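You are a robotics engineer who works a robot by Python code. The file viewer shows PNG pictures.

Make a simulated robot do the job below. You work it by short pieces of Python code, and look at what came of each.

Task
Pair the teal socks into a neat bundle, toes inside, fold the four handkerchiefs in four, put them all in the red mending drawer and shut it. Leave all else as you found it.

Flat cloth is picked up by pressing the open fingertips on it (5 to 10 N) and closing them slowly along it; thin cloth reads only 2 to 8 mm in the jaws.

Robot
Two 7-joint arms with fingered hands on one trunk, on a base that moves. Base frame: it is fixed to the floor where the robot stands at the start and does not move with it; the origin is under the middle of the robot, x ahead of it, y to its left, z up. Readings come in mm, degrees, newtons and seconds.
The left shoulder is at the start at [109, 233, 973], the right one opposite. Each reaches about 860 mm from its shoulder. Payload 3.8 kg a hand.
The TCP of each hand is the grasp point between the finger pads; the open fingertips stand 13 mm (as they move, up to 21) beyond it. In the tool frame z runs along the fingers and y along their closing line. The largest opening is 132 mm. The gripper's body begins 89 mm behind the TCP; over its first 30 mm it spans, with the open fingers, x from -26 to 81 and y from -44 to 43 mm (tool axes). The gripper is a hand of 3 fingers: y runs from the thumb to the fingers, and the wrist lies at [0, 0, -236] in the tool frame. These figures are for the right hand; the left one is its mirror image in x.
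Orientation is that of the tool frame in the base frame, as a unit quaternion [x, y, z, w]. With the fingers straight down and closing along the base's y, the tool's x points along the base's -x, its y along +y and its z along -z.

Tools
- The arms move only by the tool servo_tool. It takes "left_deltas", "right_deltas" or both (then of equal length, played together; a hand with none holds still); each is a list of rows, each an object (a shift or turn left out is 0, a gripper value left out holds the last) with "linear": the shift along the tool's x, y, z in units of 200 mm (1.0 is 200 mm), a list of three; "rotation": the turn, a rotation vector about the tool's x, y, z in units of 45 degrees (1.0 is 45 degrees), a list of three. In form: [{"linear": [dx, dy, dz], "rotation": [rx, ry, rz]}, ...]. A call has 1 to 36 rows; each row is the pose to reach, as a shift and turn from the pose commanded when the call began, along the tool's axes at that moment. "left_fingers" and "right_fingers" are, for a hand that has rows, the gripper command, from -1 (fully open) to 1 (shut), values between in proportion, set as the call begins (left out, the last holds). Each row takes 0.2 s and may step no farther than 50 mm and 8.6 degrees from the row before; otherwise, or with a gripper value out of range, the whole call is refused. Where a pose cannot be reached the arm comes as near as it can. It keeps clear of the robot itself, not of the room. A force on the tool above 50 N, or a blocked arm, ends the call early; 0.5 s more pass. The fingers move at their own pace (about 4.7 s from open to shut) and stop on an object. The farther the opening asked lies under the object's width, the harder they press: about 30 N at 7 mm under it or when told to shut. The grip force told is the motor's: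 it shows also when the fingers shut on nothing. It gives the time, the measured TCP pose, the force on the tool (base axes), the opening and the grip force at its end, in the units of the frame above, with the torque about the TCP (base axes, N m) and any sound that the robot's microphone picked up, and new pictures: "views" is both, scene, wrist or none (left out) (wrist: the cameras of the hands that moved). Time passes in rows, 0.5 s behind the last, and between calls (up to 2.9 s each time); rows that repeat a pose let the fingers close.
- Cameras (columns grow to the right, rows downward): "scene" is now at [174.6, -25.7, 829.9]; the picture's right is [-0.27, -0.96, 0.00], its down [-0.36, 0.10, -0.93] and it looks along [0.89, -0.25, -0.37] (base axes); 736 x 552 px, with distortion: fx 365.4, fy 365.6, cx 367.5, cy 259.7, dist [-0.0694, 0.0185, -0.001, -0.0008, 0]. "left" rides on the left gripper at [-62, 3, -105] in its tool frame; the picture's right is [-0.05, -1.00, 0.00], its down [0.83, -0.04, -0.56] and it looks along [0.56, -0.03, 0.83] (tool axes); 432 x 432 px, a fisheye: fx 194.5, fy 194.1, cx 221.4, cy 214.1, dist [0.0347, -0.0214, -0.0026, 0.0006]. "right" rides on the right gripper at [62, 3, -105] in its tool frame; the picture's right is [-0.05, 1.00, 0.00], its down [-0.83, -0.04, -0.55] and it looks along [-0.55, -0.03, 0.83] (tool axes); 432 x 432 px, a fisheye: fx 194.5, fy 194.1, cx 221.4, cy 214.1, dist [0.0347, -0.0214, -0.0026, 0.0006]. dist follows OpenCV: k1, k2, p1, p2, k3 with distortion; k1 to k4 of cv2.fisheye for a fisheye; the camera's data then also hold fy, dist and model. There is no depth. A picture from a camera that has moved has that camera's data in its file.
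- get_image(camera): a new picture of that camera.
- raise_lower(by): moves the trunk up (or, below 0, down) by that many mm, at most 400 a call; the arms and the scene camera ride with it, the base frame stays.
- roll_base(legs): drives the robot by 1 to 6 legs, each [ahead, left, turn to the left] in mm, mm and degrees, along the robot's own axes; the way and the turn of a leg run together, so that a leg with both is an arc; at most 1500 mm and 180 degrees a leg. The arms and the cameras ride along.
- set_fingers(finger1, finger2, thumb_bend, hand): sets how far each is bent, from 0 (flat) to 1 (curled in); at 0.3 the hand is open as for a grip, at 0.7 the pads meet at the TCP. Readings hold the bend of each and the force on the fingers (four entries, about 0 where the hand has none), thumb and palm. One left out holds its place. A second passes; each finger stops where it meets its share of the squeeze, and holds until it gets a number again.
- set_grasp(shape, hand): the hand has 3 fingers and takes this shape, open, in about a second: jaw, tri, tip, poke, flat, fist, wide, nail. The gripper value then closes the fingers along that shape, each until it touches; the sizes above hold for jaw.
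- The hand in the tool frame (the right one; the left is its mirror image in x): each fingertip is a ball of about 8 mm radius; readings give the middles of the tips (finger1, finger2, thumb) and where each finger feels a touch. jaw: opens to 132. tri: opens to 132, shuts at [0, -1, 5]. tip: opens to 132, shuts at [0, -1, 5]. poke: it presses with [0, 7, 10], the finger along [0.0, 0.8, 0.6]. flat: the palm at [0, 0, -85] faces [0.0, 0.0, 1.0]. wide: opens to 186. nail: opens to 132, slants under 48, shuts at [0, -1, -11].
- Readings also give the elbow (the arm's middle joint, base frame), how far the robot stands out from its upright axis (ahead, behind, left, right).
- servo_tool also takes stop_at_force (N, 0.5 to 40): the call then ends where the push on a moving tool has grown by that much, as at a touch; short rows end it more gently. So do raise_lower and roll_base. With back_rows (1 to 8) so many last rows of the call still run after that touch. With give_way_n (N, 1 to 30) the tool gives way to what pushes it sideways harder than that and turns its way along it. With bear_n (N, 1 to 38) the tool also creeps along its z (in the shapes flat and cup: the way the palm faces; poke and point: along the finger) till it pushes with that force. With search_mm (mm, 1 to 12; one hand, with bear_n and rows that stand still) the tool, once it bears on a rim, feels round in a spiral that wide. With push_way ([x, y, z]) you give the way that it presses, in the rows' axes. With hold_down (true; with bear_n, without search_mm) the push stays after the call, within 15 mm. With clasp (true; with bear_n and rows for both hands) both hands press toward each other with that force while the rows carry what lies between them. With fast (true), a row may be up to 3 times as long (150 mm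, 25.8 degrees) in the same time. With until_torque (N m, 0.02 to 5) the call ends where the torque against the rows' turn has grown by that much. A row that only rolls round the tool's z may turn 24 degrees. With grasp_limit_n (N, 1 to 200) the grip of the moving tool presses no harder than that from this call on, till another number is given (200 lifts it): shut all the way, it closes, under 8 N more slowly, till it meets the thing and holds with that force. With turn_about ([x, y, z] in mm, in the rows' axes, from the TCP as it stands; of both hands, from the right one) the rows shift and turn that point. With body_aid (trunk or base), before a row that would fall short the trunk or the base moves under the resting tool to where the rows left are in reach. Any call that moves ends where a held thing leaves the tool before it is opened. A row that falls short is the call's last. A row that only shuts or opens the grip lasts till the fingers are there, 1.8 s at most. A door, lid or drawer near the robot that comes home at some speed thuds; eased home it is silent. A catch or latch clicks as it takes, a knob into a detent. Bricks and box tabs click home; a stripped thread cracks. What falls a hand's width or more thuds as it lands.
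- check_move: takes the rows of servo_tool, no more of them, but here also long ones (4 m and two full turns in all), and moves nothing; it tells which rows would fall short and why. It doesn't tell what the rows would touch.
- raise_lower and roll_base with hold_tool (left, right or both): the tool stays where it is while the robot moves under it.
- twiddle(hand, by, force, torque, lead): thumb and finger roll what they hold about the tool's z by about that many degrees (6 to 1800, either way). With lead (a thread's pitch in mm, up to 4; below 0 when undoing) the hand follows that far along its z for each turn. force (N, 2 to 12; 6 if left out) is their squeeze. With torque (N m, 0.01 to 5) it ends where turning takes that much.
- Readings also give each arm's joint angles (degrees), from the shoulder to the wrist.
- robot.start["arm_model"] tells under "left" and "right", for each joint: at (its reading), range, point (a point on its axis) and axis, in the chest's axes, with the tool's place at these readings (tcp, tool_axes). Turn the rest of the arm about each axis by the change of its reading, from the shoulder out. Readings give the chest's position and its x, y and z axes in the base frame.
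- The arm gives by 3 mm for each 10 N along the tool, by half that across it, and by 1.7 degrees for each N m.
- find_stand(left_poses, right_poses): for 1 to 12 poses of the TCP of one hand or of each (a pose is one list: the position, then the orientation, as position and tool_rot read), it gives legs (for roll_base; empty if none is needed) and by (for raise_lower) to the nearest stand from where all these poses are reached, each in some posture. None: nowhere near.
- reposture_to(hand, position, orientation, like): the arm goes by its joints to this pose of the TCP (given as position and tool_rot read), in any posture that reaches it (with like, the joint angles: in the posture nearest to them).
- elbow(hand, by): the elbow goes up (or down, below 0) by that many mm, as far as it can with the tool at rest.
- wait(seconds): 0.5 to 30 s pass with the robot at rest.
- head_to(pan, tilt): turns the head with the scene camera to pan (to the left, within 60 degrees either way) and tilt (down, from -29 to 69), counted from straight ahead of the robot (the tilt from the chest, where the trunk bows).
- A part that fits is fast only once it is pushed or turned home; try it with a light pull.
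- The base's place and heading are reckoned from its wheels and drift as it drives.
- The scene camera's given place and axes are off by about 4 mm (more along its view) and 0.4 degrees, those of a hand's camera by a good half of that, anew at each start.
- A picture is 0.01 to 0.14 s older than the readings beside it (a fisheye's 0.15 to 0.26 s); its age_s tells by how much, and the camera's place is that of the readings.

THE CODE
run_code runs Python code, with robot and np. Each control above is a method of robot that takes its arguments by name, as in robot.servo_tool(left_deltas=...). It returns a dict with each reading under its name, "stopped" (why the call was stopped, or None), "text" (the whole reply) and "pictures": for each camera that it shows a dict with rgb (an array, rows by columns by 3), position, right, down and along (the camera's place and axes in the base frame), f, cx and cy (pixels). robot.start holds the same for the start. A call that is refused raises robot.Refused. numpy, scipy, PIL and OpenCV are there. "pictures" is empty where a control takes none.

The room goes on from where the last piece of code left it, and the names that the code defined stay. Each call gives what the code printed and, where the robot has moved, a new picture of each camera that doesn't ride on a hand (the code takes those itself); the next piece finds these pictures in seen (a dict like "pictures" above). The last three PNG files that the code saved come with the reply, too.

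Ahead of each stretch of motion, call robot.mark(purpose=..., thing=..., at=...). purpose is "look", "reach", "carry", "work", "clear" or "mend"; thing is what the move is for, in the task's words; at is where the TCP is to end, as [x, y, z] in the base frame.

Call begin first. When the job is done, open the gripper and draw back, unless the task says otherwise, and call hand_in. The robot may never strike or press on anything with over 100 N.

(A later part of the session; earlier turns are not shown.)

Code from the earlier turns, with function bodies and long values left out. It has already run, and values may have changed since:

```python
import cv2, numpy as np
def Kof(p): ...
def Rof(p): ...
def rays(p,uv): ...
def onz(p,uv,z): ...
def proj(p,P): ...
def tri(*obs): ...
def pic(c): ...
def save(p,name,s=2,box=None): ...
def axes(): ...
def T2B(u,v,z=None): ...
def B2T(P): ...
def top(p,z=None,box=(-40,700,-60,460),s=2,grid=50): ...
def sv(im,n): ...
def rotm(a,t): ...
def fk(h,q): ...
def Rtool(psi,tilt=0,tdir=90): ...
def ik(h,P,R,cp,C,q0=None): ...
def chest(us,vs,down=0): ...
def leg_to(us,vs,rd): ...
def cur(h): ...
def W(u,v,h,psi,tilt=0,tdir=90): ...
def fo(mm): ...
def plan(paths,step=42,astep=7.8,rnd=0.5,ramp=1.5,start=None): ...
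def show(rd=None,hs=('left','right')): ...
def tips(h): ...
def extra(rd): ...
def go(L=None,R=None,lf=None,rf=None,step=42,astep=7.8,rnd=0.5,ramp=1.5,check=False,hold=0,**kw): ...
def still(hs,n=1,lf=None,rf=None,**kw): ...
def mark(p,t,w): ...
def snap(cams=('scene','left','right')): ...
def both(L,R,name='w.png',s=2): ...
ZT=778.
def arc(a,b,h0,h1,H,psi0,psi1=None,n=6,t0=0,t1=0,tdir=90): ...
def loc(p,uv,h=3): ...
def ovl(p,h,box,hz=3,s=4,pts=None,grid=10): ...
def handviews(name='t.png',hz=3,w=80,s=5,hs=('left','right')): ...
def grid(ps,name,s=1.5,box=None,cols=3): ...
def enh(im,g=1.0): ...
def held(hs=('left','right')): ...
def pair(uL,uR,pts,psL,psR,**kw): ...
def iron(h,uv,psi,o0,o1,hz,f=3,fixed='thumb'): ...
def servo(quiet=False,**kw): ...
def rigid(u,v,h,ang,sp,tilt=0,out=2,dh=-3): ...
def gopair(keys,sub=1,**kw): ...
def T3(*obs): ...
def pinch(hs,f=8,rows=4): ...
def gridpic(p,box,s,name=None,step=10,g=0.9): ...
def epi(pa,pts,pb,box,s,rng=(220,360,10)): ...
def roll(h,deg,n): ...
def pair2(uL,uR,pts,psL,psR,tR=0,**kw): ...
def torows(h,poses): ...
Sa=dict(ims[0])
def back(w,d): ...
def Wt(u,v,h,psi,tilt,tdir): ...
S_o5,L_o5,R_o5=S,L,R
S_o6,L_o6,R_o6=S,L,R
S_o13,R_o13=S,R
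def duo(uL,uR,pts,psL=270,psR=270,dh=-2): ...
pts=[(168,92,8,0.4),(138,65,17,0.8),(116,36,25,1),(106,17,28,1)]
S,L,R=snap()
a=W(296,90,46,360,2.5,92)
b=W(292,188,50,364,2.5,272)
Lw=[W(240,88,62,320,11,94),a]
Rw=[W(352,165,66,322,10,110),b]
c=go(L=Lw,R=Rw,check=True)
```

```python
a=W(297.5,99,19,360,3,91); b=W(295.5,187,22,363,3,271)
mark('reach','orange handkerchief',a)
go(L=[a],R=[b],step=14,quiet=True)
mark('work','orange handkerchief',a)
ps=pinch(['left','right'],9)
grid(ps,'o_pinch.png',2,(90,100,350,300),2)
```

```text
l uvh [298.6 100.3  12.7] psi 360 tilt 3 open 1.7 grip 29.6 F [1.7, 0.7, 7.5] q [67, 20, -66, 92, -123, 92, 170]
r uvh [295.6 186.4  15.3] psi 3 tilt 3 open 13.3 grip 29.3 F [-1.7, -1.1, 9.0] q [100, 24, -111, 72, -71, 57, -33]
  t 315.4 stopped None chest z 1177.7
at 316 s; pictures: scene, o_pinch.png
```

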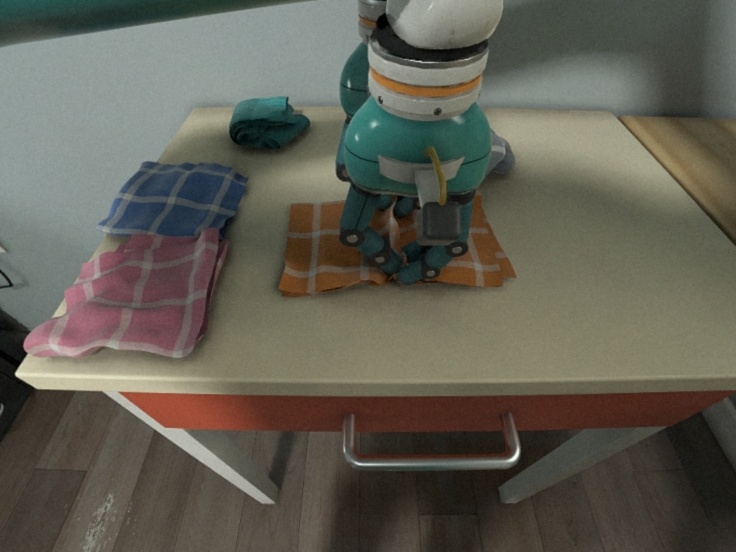

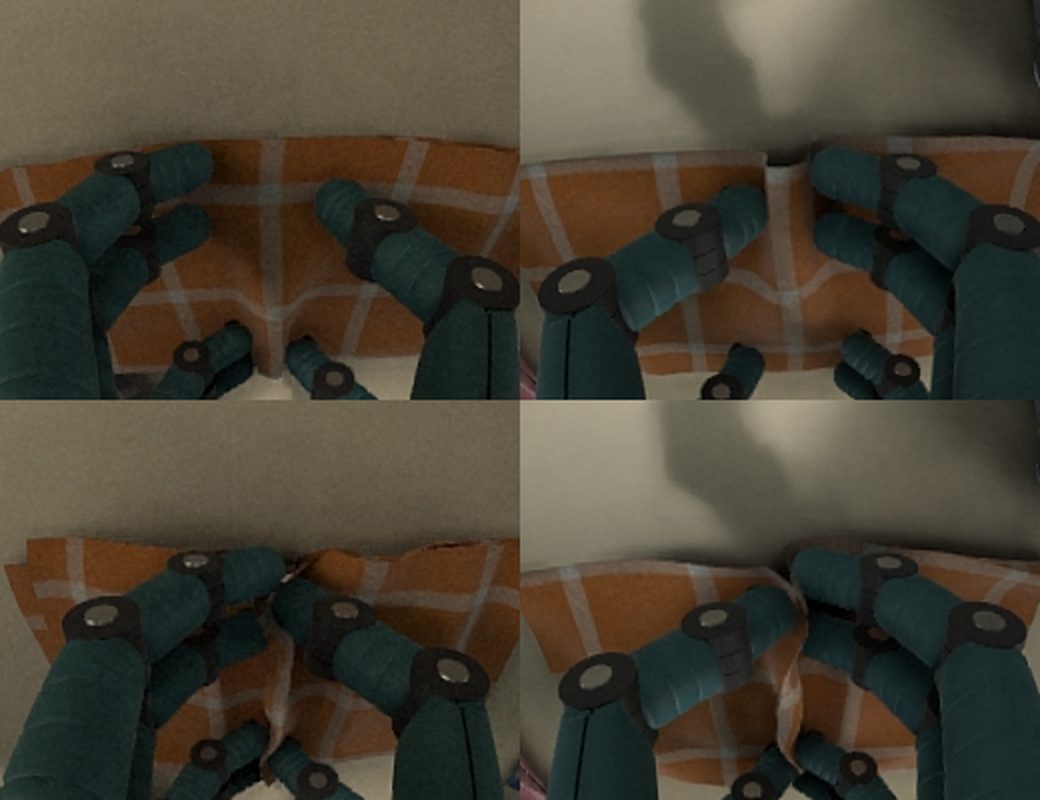

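```python
K=[(297,143.3,16,91,86,0,3),(297,143.3,24,90.5,85.5,0,3),(297,143.3,48,89,85,0,3)]
mark('work','orange handkerchief',rigid(*K[-1])[0])
gopair(K,step=[3,12],ramp=1)
S,L,R=snap(); both(L,R,'o_both22.png')
```

```text
l uvh [295.7 101.5  41.2] psi 359 tilt 3 open 1.7 grip 30.2 F [2.1, 1.2, -0.1] q [70, 20, -64, 94, -120, 96, 170]
r uvh [297.5 185.6  44.7] psi 359 tilt 3 open 9.3 grip 30.2 F [-2.3, -0.5, 0.1] q [103, 27, -110, 75, -69, 59, -29]
  t 317.3 stopped None chest z 1177.8
at 317 s; pictures: scene, o_both22.png
```

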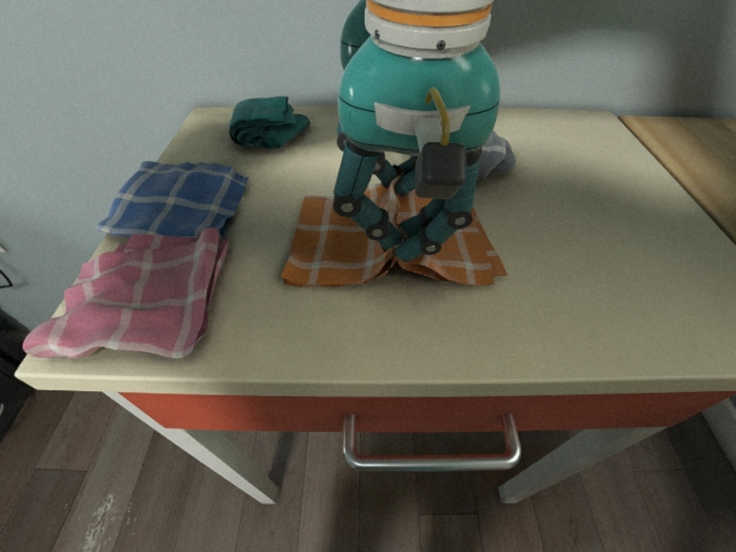

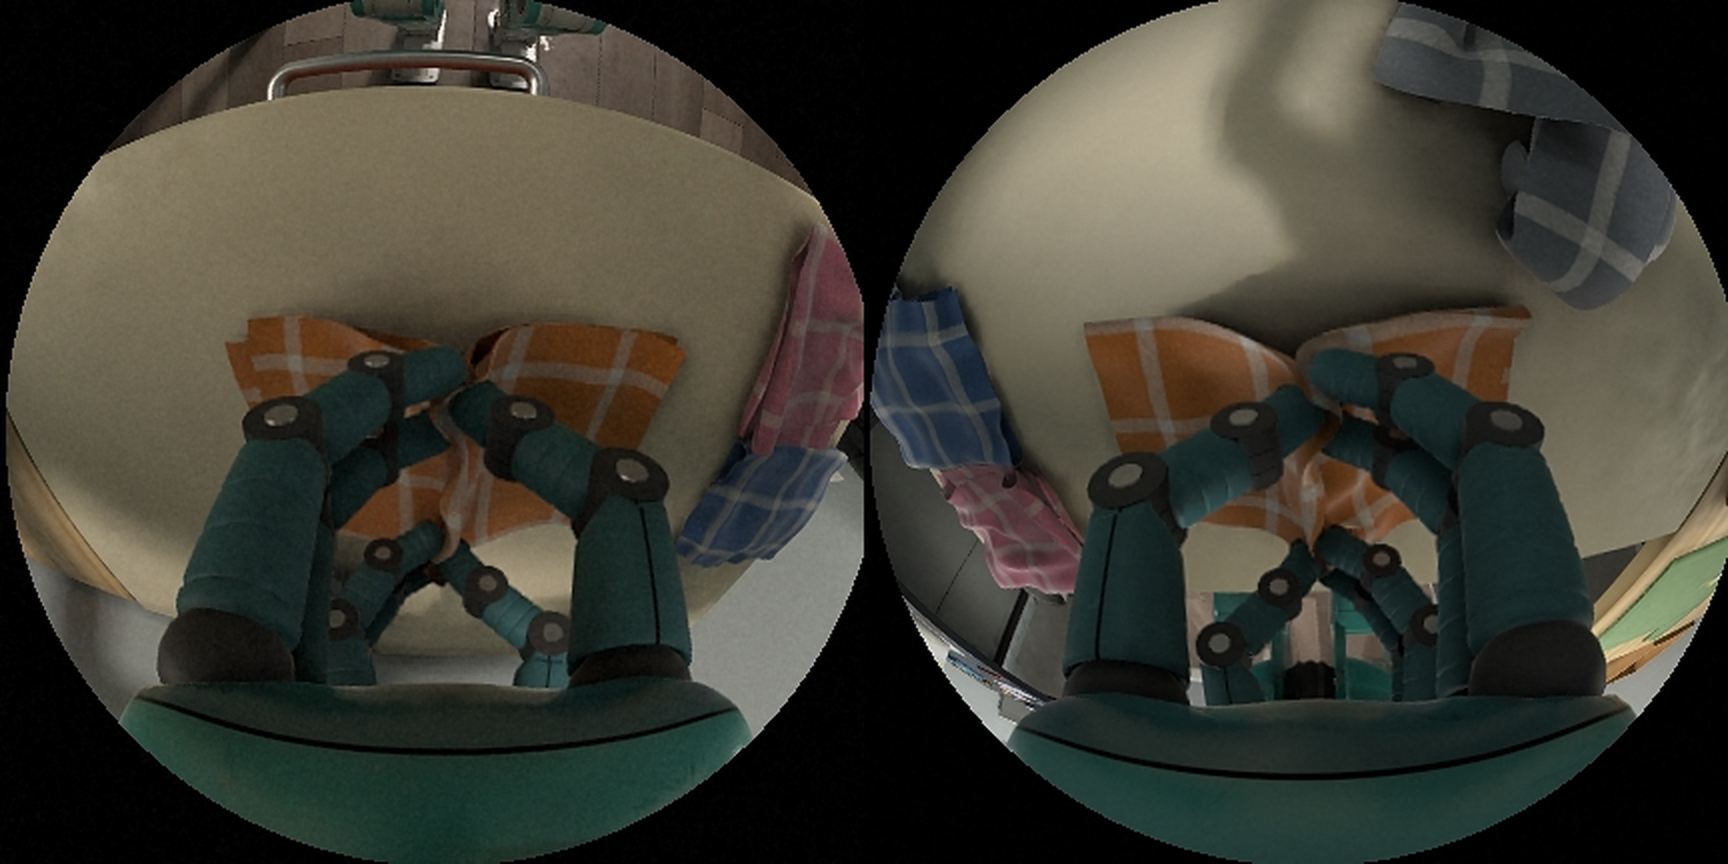

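```python
K=[(297,143.3,45,89,84,0,3),(298,143,80,88,82,0,3),(310,142,138,80,82,0,3),(410,140,144,40,82,9,3),(495,140,134,0,82,25,3)]
K2=[K[-1],(495,116,104,0,82,25,3),(495,58,46,0,82,27,3),(495,30,25,0,82,28,3)]
c=gopair(K+K2[1:],step=[20,26,30,30,20,22,15],check=True)
if 'every row is in reach' in c['text']:
    mark('work','orange handkerchief',rigid(*K[-1])[1])
    gopair(K,step=[20,26,30,30]); held()
    S,L,R=snap(); both(L,R,'o_both23.png'); save(S,'o_s23.png',2,(400,0,736,320))
```

```text
25 rows: every row is in reach
left fingertips at the last pose, as now bent (base frame): [[572.0, -297.0, 795.0], [576.0, -321.0, 796.0], [585.0, -306.0, 802.0]]
right fingertips at the last pose, as now bent (base frame): [[596.0, -400.0, 795.0], [589.0, -377.0, 796.0], [601.0, -387.0, 804.0]]
l uvh [453.9 138.7 130.6] psi 270 tilt 25 open 1.4 grip 30.0 F [1.0, 1.0, 0.3] q [96, 3, -77, 79, -123, 86, 96]
r uvh [536.3 140.4 133.2] psi 269 tilt 25 open 7.5 grip 29.6 F [-0.3, 0.5, 0.6] q [111, 82, -121, 129, -121, 45, 83]
  t 321.2 stopped None chest z 1177.1
at 322 s; pictures: scene, o_both23.png, o_s23.png
```

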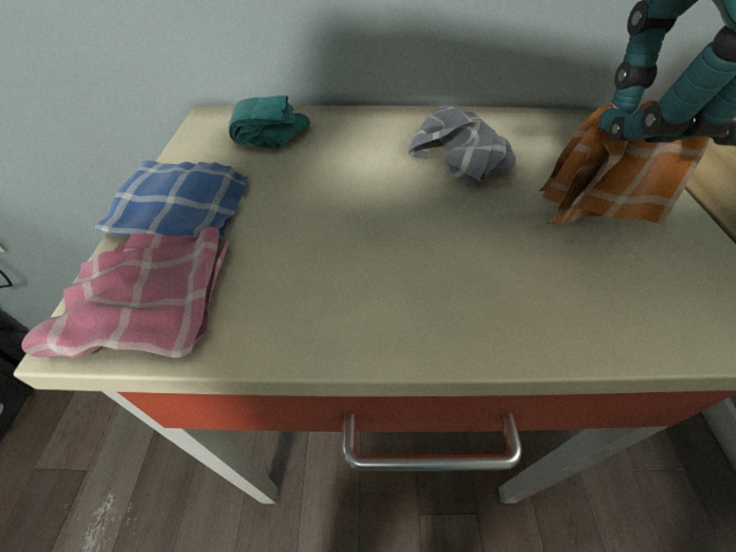

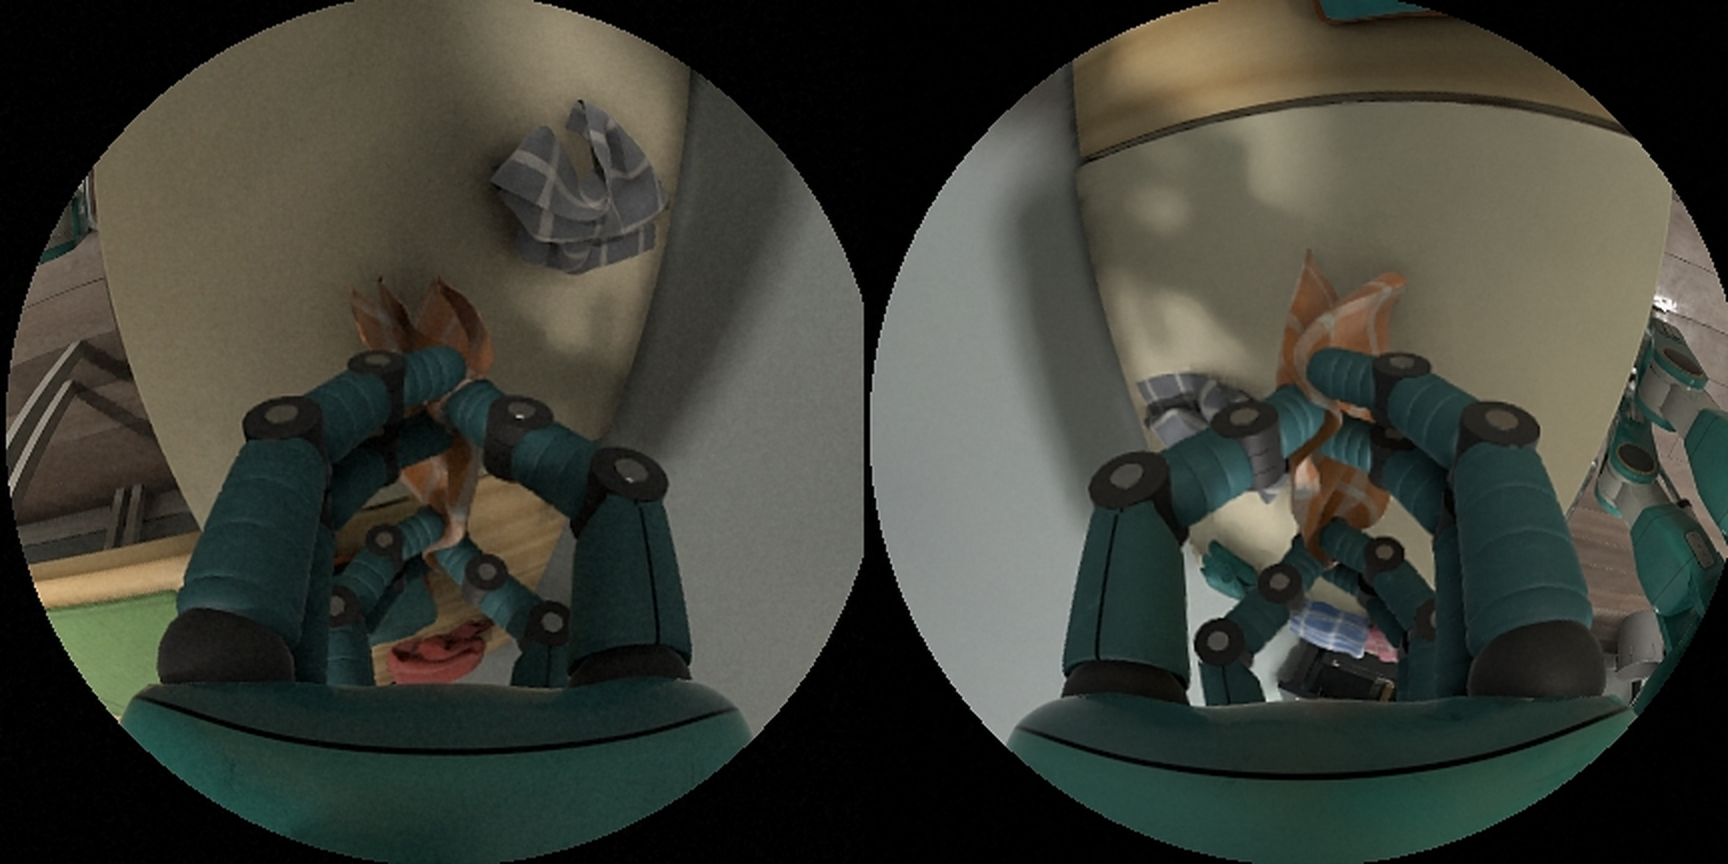

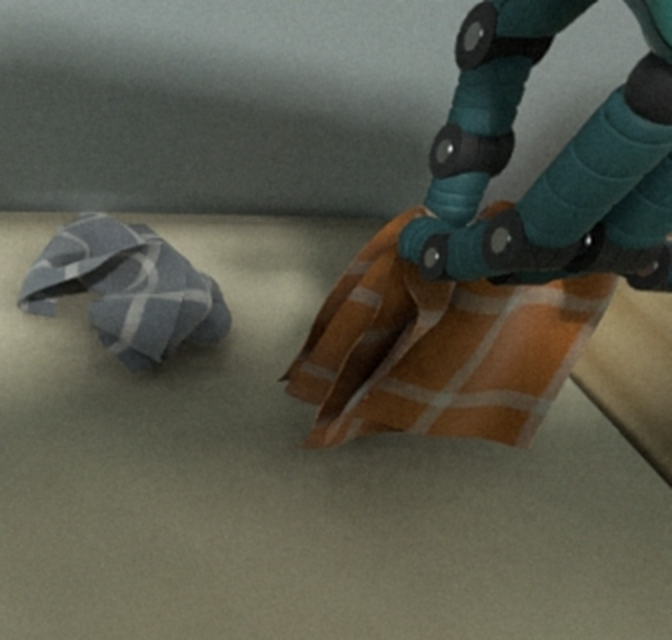

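```python
S,L,R=snap()
print('near right',T3((S,(665,223)),(R,(268,137))))
print('near left',T3((S,(553,223)),(L,(176,144))),T3((S,(553,223)),(L,(190,139))))
print('far left',T3((S,(540,190)),(L,(219,139))))
a=gridpic(L,(160,120,260,200),6,g=0.6); b=gridpic(R,(190,115,290,195),6,g=0.6)
sv(np.concatenate([a,b],1),'o_z24.png'); gridpic(S,(520,90,720,240),5,'o_s24.png')
gridpic(L,(235,40,345,145),9,'g_l24.png',g=0.6); L_g24=L
```

```text
near right (array([552.2, 136.8,  25.7]), [0.3, 0.3])
near left (array([443. , 136.8,  24.3]), [1.6, 1.6]) (array([447.5, 153.2,  11.5]), [4.1, 4.1])
far left (array([442.3, 183.4,  27.7]), [0.5, 0.5])
at 322 s; pictures: o_z24.png, o_s24.png, g_l24.png
```

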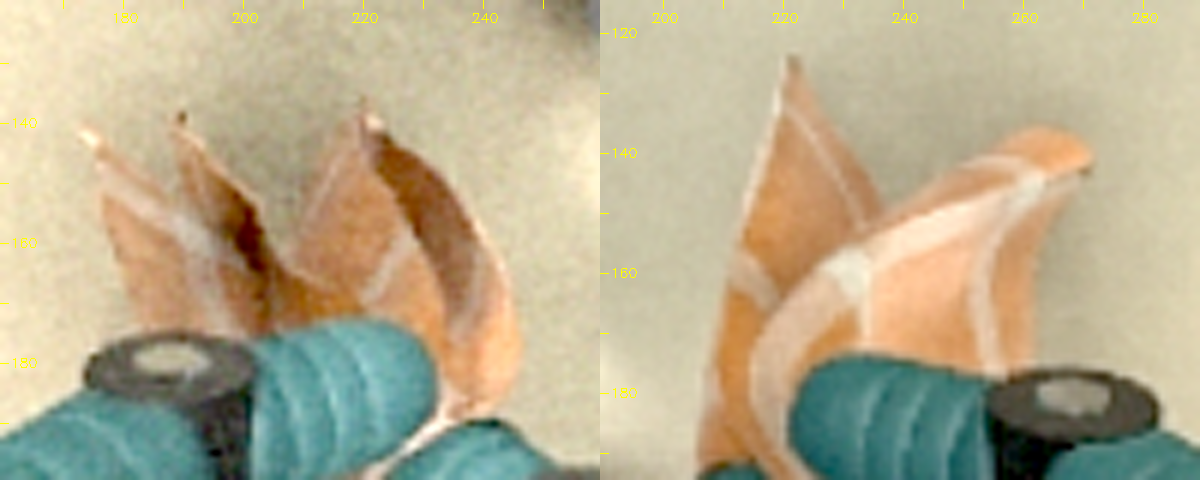

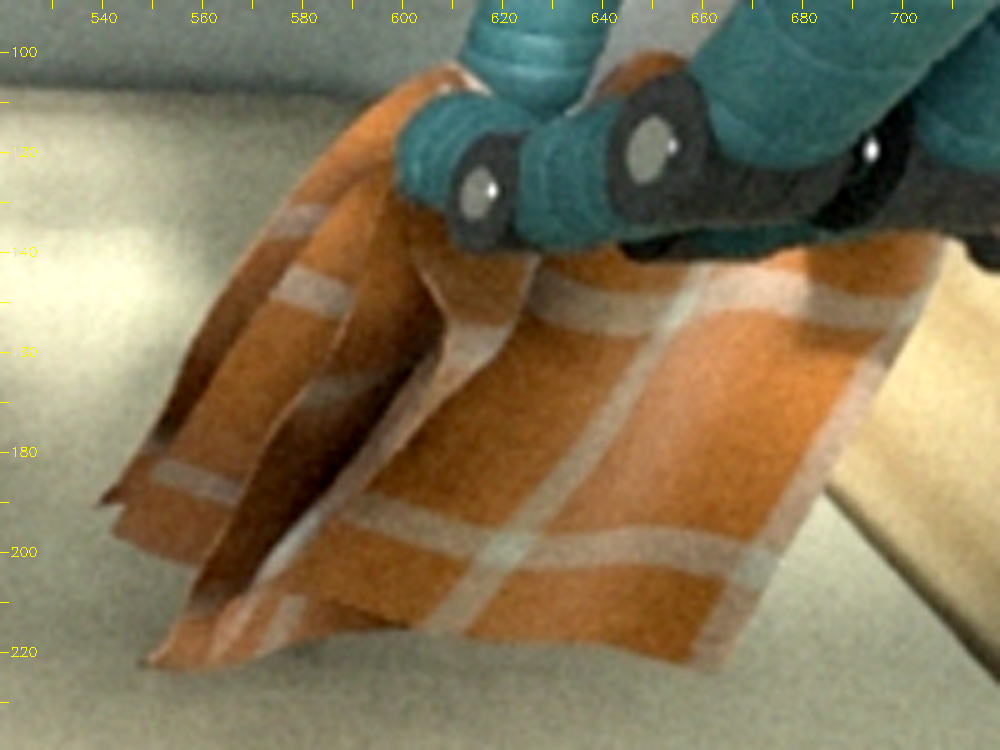

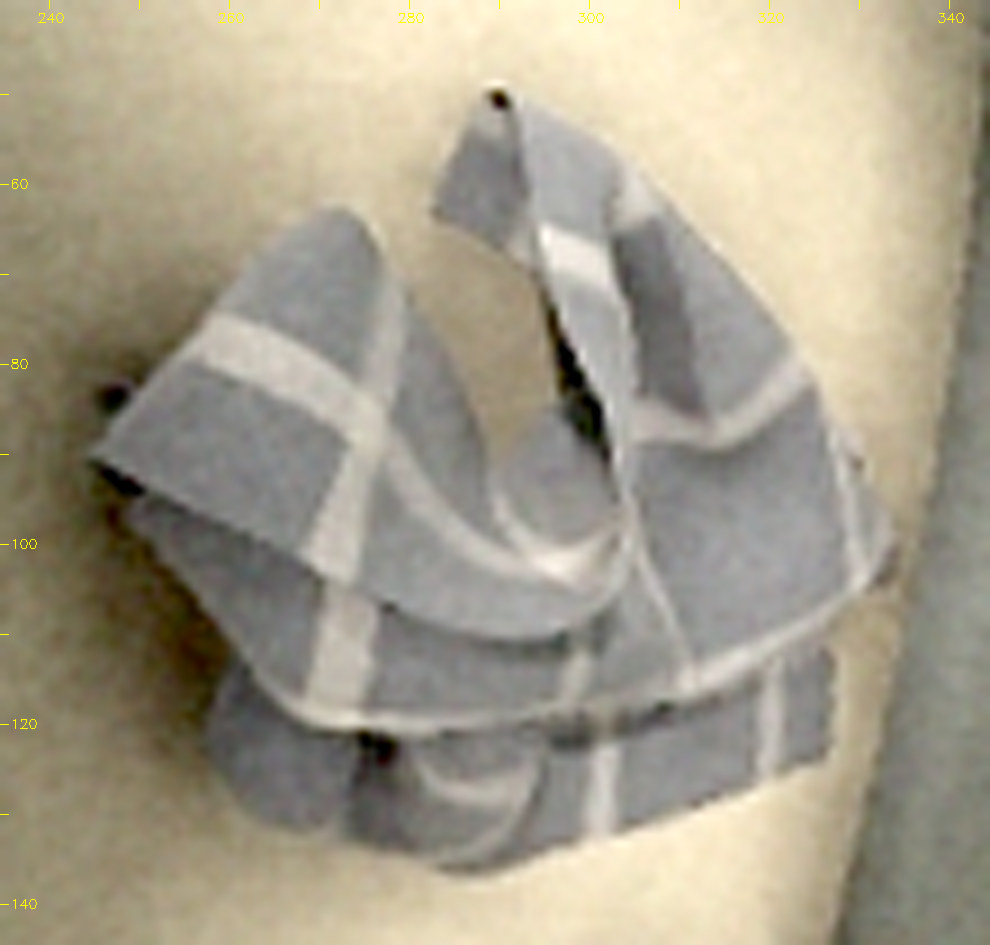

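```python
K2=[(495,140,133,0,82,25,3),(495,132,110,0,82,25,3),(495,106,92,0,82,25,3),(495,58,46,0,82,27,3),(495,30,25,0,82,28,3)]
mark('work','orange handkerchief',rigid(*K2[-1])[1])
gopair(K2,step=[18,20,22,15])
S,L,R=snap(); both(L,R,'o_both25.png')
```

```text
l uvh [454.3  30.6  22. ] psi 271 tilt 28 open 1.4 grip 30.6 F [1.3, 0.9, 0.4] q [85, -4, -90, 88, -136, 87, 116]
r uvh [535.5  29.9  24.7] psi 269 tilt 28 open 7.5 grip 30.3 F [0.0, 1.0, 0.8] q [71, 82, -107, 142, -164, 59, 104]
  t 324.1 stopped None chest z 1177.0
at 324 s; pictures: scene, o_both25.png
```

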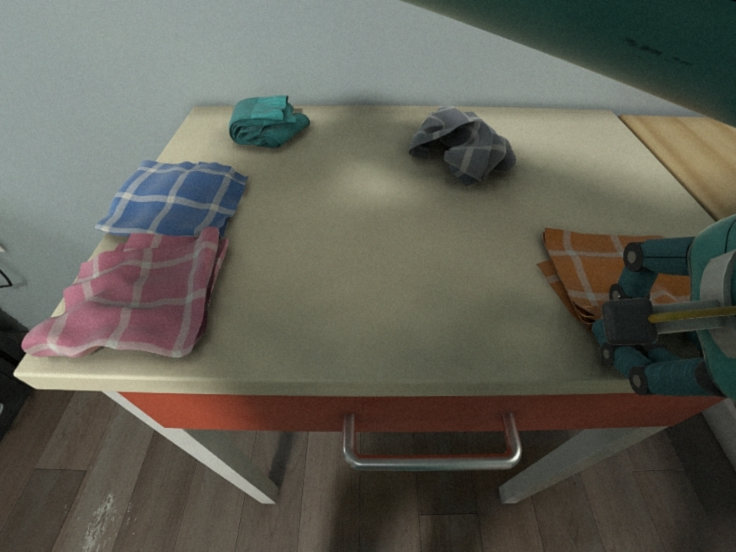

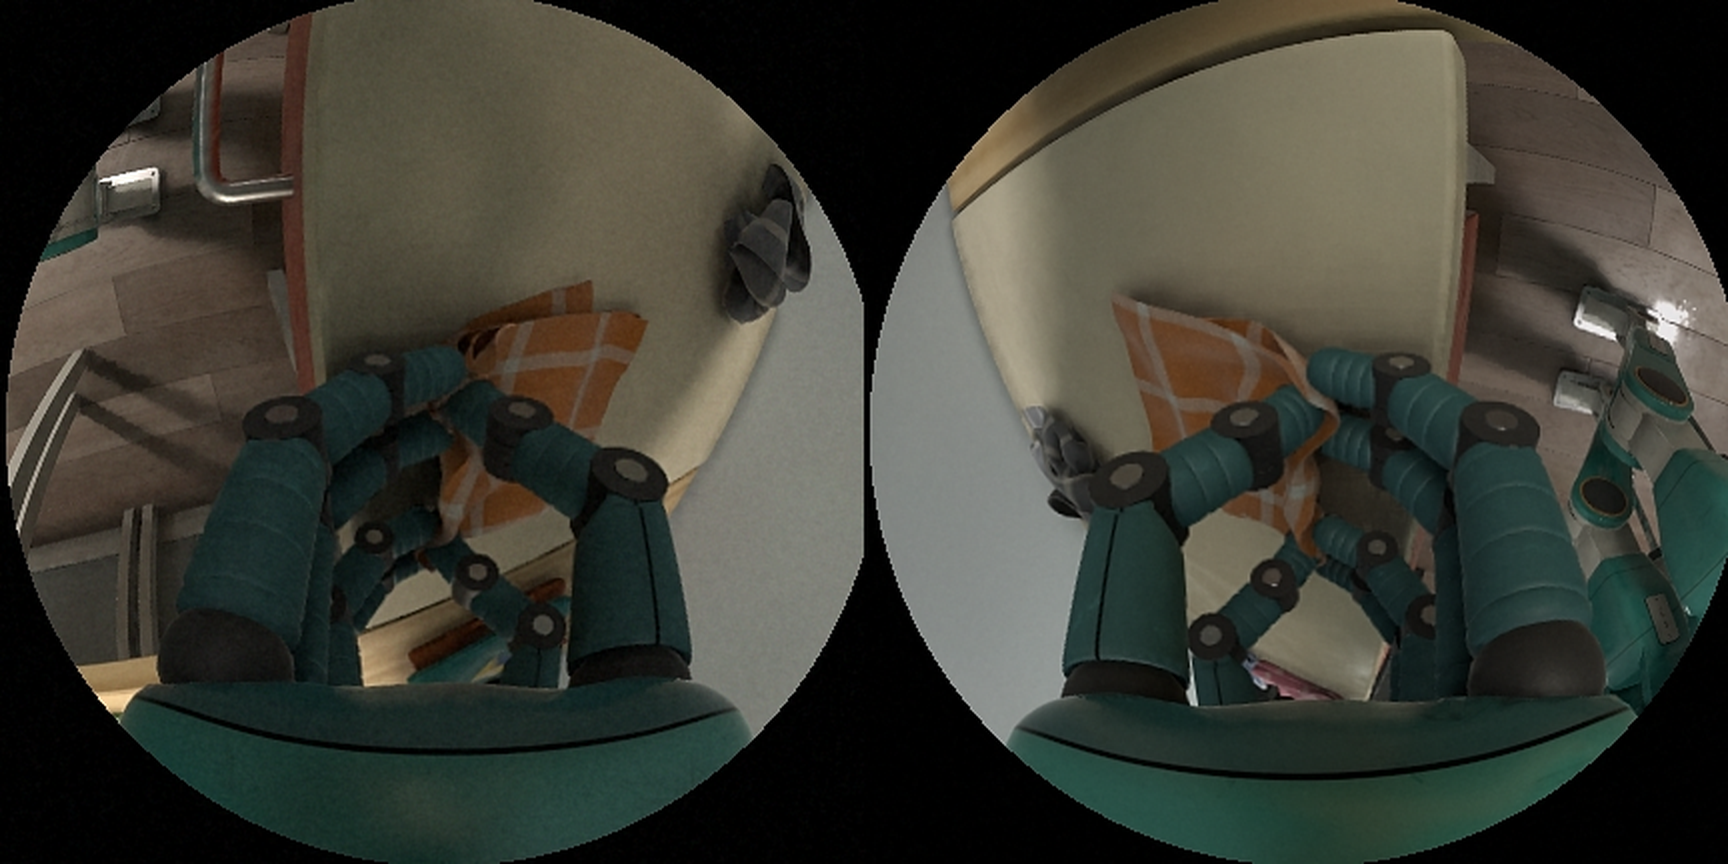

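```python
def crop(p,X,w,size=520,g=0.6):
    c=proj(p,X)[0]; d=np.linalg.norm(X-p['position']); r=int(max(15,w*p['f']/d))
    box=[max(0,int(c[0]-r)),max(0,int(c[1]-r))]; box+= [min(p['rgb'].shape[1],box[0]+2*r),min(p['rgb'].shape[0],box[1]+2*r)]
    im=gridpic(p,tuple(box),size/(2*r),g=g); out=np.zeros((size,size,3),np.uint8); im=im[:size,:size]; out[:im.shape[0],:im.shape[1]]=im; return out
Xg=T2B(385,295,ZT+20)
ps=[Sa,R_o6,L_o6,R_o13,R_o5,L_g24]
ims=[crop(p,Xg,100) for p in ps]
sv(np.concatenate([np.concatenate(ims[:3],1),np.concatenate(ims[3:],1)],0),'g_all.png')
for p in ps: print(np.round(B2T(p['position'])-[0,0,ZT]))
gridpic(S,(400,95,530,195),10,'g_s.png',g=0.6)
```

```text
[ 267. -113.  252.]
[369. 177. 462.]
[147.  99.  90.]
[544. 113. 140.]
[510. 115. 428.]
[386.  92. 221.]
at 324 s; pictures: g_all.png, g_s.png
```

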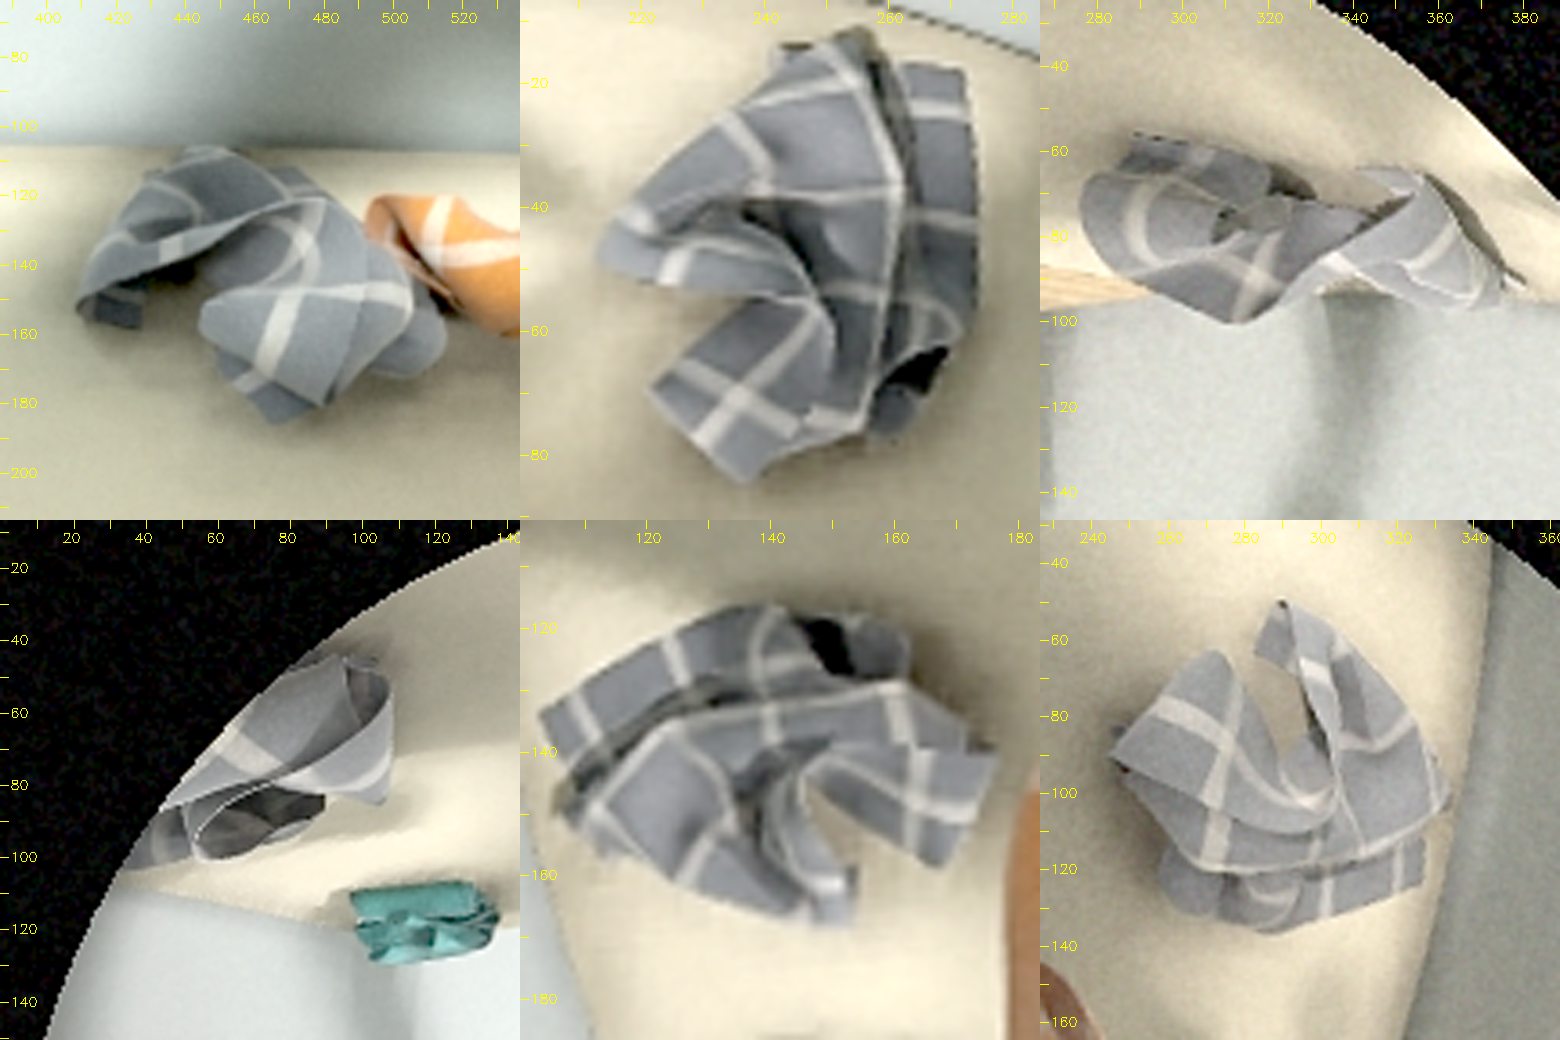

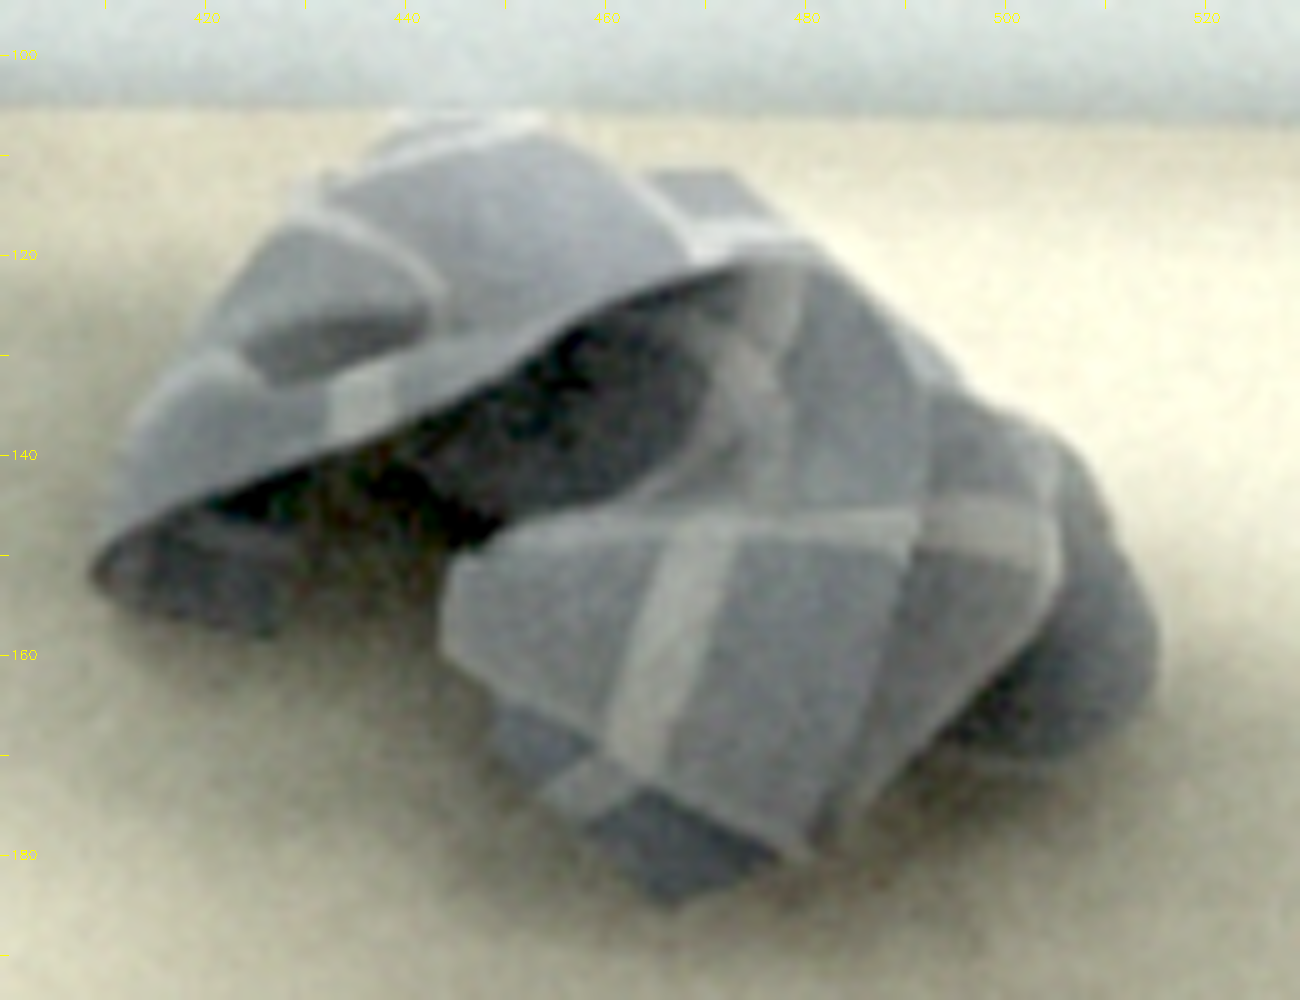

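```python
print('far right',T3((R_o6,(272,18)),(L_g24,(327,123)),(S,(472,112))))
print('a',T3((R_o6,(236,84)),(L_g24,(245,90)),(S,(480,180))))
print('near bottom',T3((L_g24,(247,82)),(S,(467,185))))
print('left bottom',T3((L_g24,(282,63)),(S,(427,158))))
print('left apex',T3((L_g24,(290,50)),(S,(408,152)),(R_o6,(213,47))))
print('near-left apex',T3((L_g24,(272,63)),(S,(444,153)),(R_o6,(221,69))))
print('far top',T3((L_g24,(333,101)),(S,(448,106)),(R_o6,(255,11))))
print('cross near',T3((L_g24,(274,86)),(S,(469,147)),(R_o6,(236,70))))
a=ovl(R_o6,None,(300,480,190,430),2,4); b=ovl(R_o5,None,(300,480,190,430),2,4)
sv(np.concatenate([a,b],1),'g_top.png')
```

```text
far right (array([421.2, 404.5,   2.7]), [3.5, 4.7, 1.4])
a (array([388.5, 214.9,  18. ]), [2.1, 3.5, 1.8])
near bottom (array([377.2, 223.9,   5.2]), [3.0, 3.0])
left bottom (array([340. , 276.6,   4.9]), [0.8, 0.8])
left apex (array([318.9, 288.2,   5.6]), [2.2, 0.9, 3.0])
near-left apex (array([350.9, 236.6,  36.1]), [1.4, 0.2, 1.6])
far top (array([381. , 403. ,  10.7]), [7.8, 4.0, 4.2])
cross near (array([378.8, 241.3,  40. ]), [2.8, 0.8, 3.1])
at 324 s; pictures: g_top.png
```

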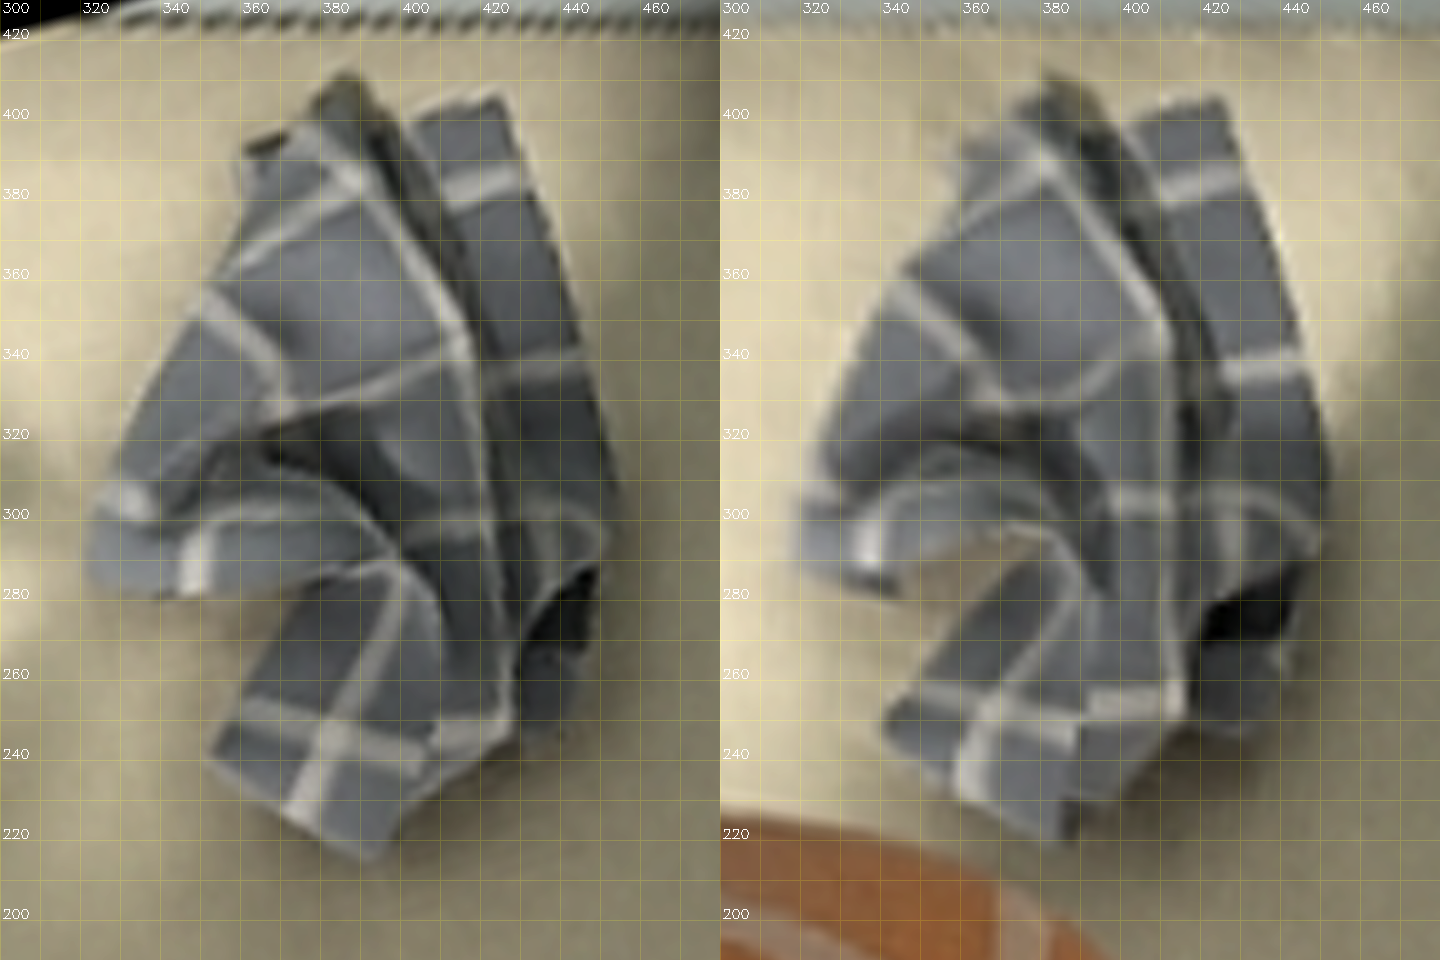

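```python
mark('clear','orange handkerchief',rigid(495,20,58,0,84,18,3)[1])
gopair([K2[-1],(495,22,31,0,82,28,3)],lf=28,rf=30,step=3,ramp=1,quiet=True)
a,b=rigid(495,20,58,0,84,18,3)
gg=Wt(382,239,34,60,55,60)
Lw=[a,W(425,50,100,235,10,80),W(385,100,105,170,18,70),W(360,160,85,110,38,62),back(gg,52)]
Rw=[b,W(540,42,105,268,10,110),W(535,80,135,262,22,145),W(520,110,145,258,36,155),W(505,130,145,255,46,160)]
c=go(L=Lw+[gg],R=Rw,step=[16,40,44,42,34,20],astep=15,check=True)
```

```text
21 rows: left hand would fall short: row 18, 19, 20, 21 (row 18: joint 5 at its end (1 is at the shoulder); short by 11.0 mm and 8.0 degrees; another posture of the arm reaches the last pose; with body_aid the robot looks for a place from which the rows are in reach)
left fingertips at the last pose, as now bent (base frame): [[766.0, -198.0, 830.0], [773.0, -175.0, 831.0], [744.0, -180.0, 794.0]]
right fingertips at the last pose, as now bent (base frame): [[663.0, -336.0, 910.0], [662.0, -318.0, 927.0], [709.0, -329.0, 923.0]]
at 326 s; pictures: scene
```

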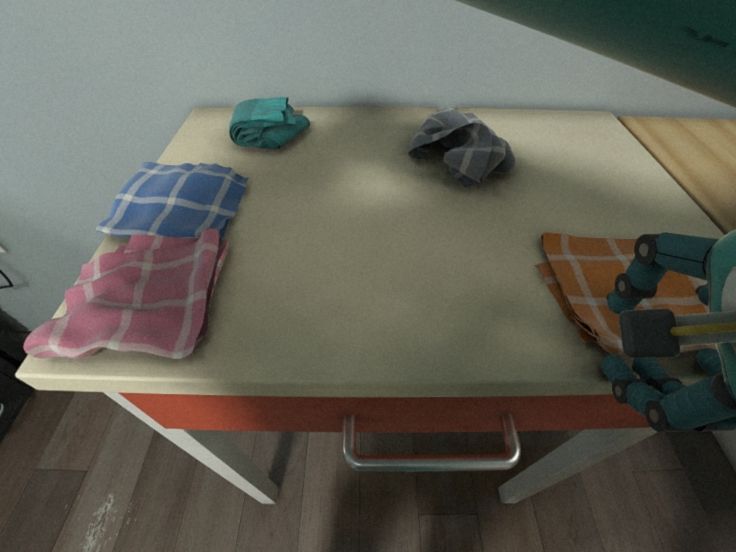

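```python
for td,tl in ((50,55),(45,55),(50,50),(60,48),(40,55)):
    gg=Wt(382,239,34,td,tl,td)
    Lw=[a,W(420,50,100,235,10,70),W(375,100,105,170,20,50),W(345,160,85,105,38,td-5),back(gg,52)]
    paths={'left':Lw+[gg],'right':Rw}; pl=plan(paths,[16,40,44,42,34,20],15)
    cc=robot.check_move(**{h+'_deltas':torows(h,pl[h]) for h in pl}); print(td,tl,cc['text'].split('\n')[0][:200])
```

```text
50 55 left hand would fall short: row 18, 19, 20, 21 (row 18: joint 5 at its end (1 is at the shoulder); short by 15.0 mm and 11.0 degrees; another posture of the arm reaches the last pose; with body_aid th
45 55 every row is in reach
50 50 every row is in reach
60 48 every row is in reach
40 55 every row is in reach
at 326 s; pictures: scene
```

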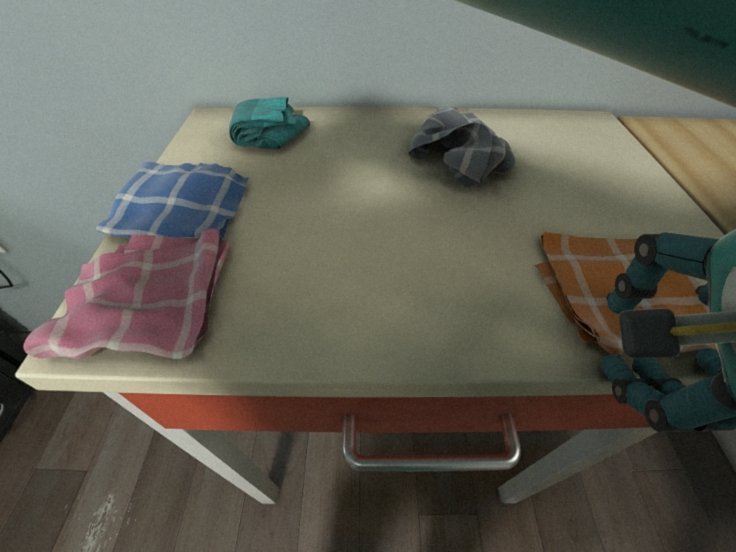

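```python
td,tl=47,52
gg=Wt(382,239,34,td,tl,td)
Lw=[a,W(420,50,100,235,10,70),W(375,100,105,170,20,50),W(345,160,85,105,38,td-5),back(gg,50)]
c=go(L=Lw+[gg],R=Rw,step=[16,40,44,42,34,20],astep=15,check=True)
if 'every row is in reach' in c['text']:
    mark('reach','gray handkerchief',gg)
    go(L=Lw,R=Rw,step=[16,40,44,42,34],astep=15,fast=True)
    S,L,R=snap(); both(L,R,'g_both1.png'); gridpic(L,(130,80,330,280),5,'g_l1.png',g=0.6); sv(ovl(S,None,(400,620,-10,180),5,4),'o_final.png')
    print(np.round(tips('left'),1))
```

```text
21 rows: every row is in reach
left fingertips at the last pose, as now bent (base frame): [[764.0, -200.0, 830.0], [775.0, -179.0, 830.0], [744.0, -176.0, 795.0]]
right fingertips at the last pose, as now bent (base frame): [[663.0, -336.0, 910.0], [662.0, -318.0, 927.0], [709.0, -329.0, 923.0]]
l uvh [352.8 207.9  68.6] psi 47 tilt 52 open 29.0 grip 0.1 F [2.0, 1.4, 0.5] q [80, 34, -91, 102, -163, 43, -102]
r uvh [506.1 129.2 146.2] psi 253 tilt 46 open 29.6 grip 0.1 F [-0.2, 1.2, 1.1] q [80, 92, -95, 114, -37, 28, 12]
  t 329.8 stopped None chest z 1177.3
[[373.3 212.8  83.1]
 [356.4 230.3  83. ]
 [345.7 200.3  47.9]]
at 330 s; pictures: scene, g_both1.png, g_l1.png, o_final.png
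```

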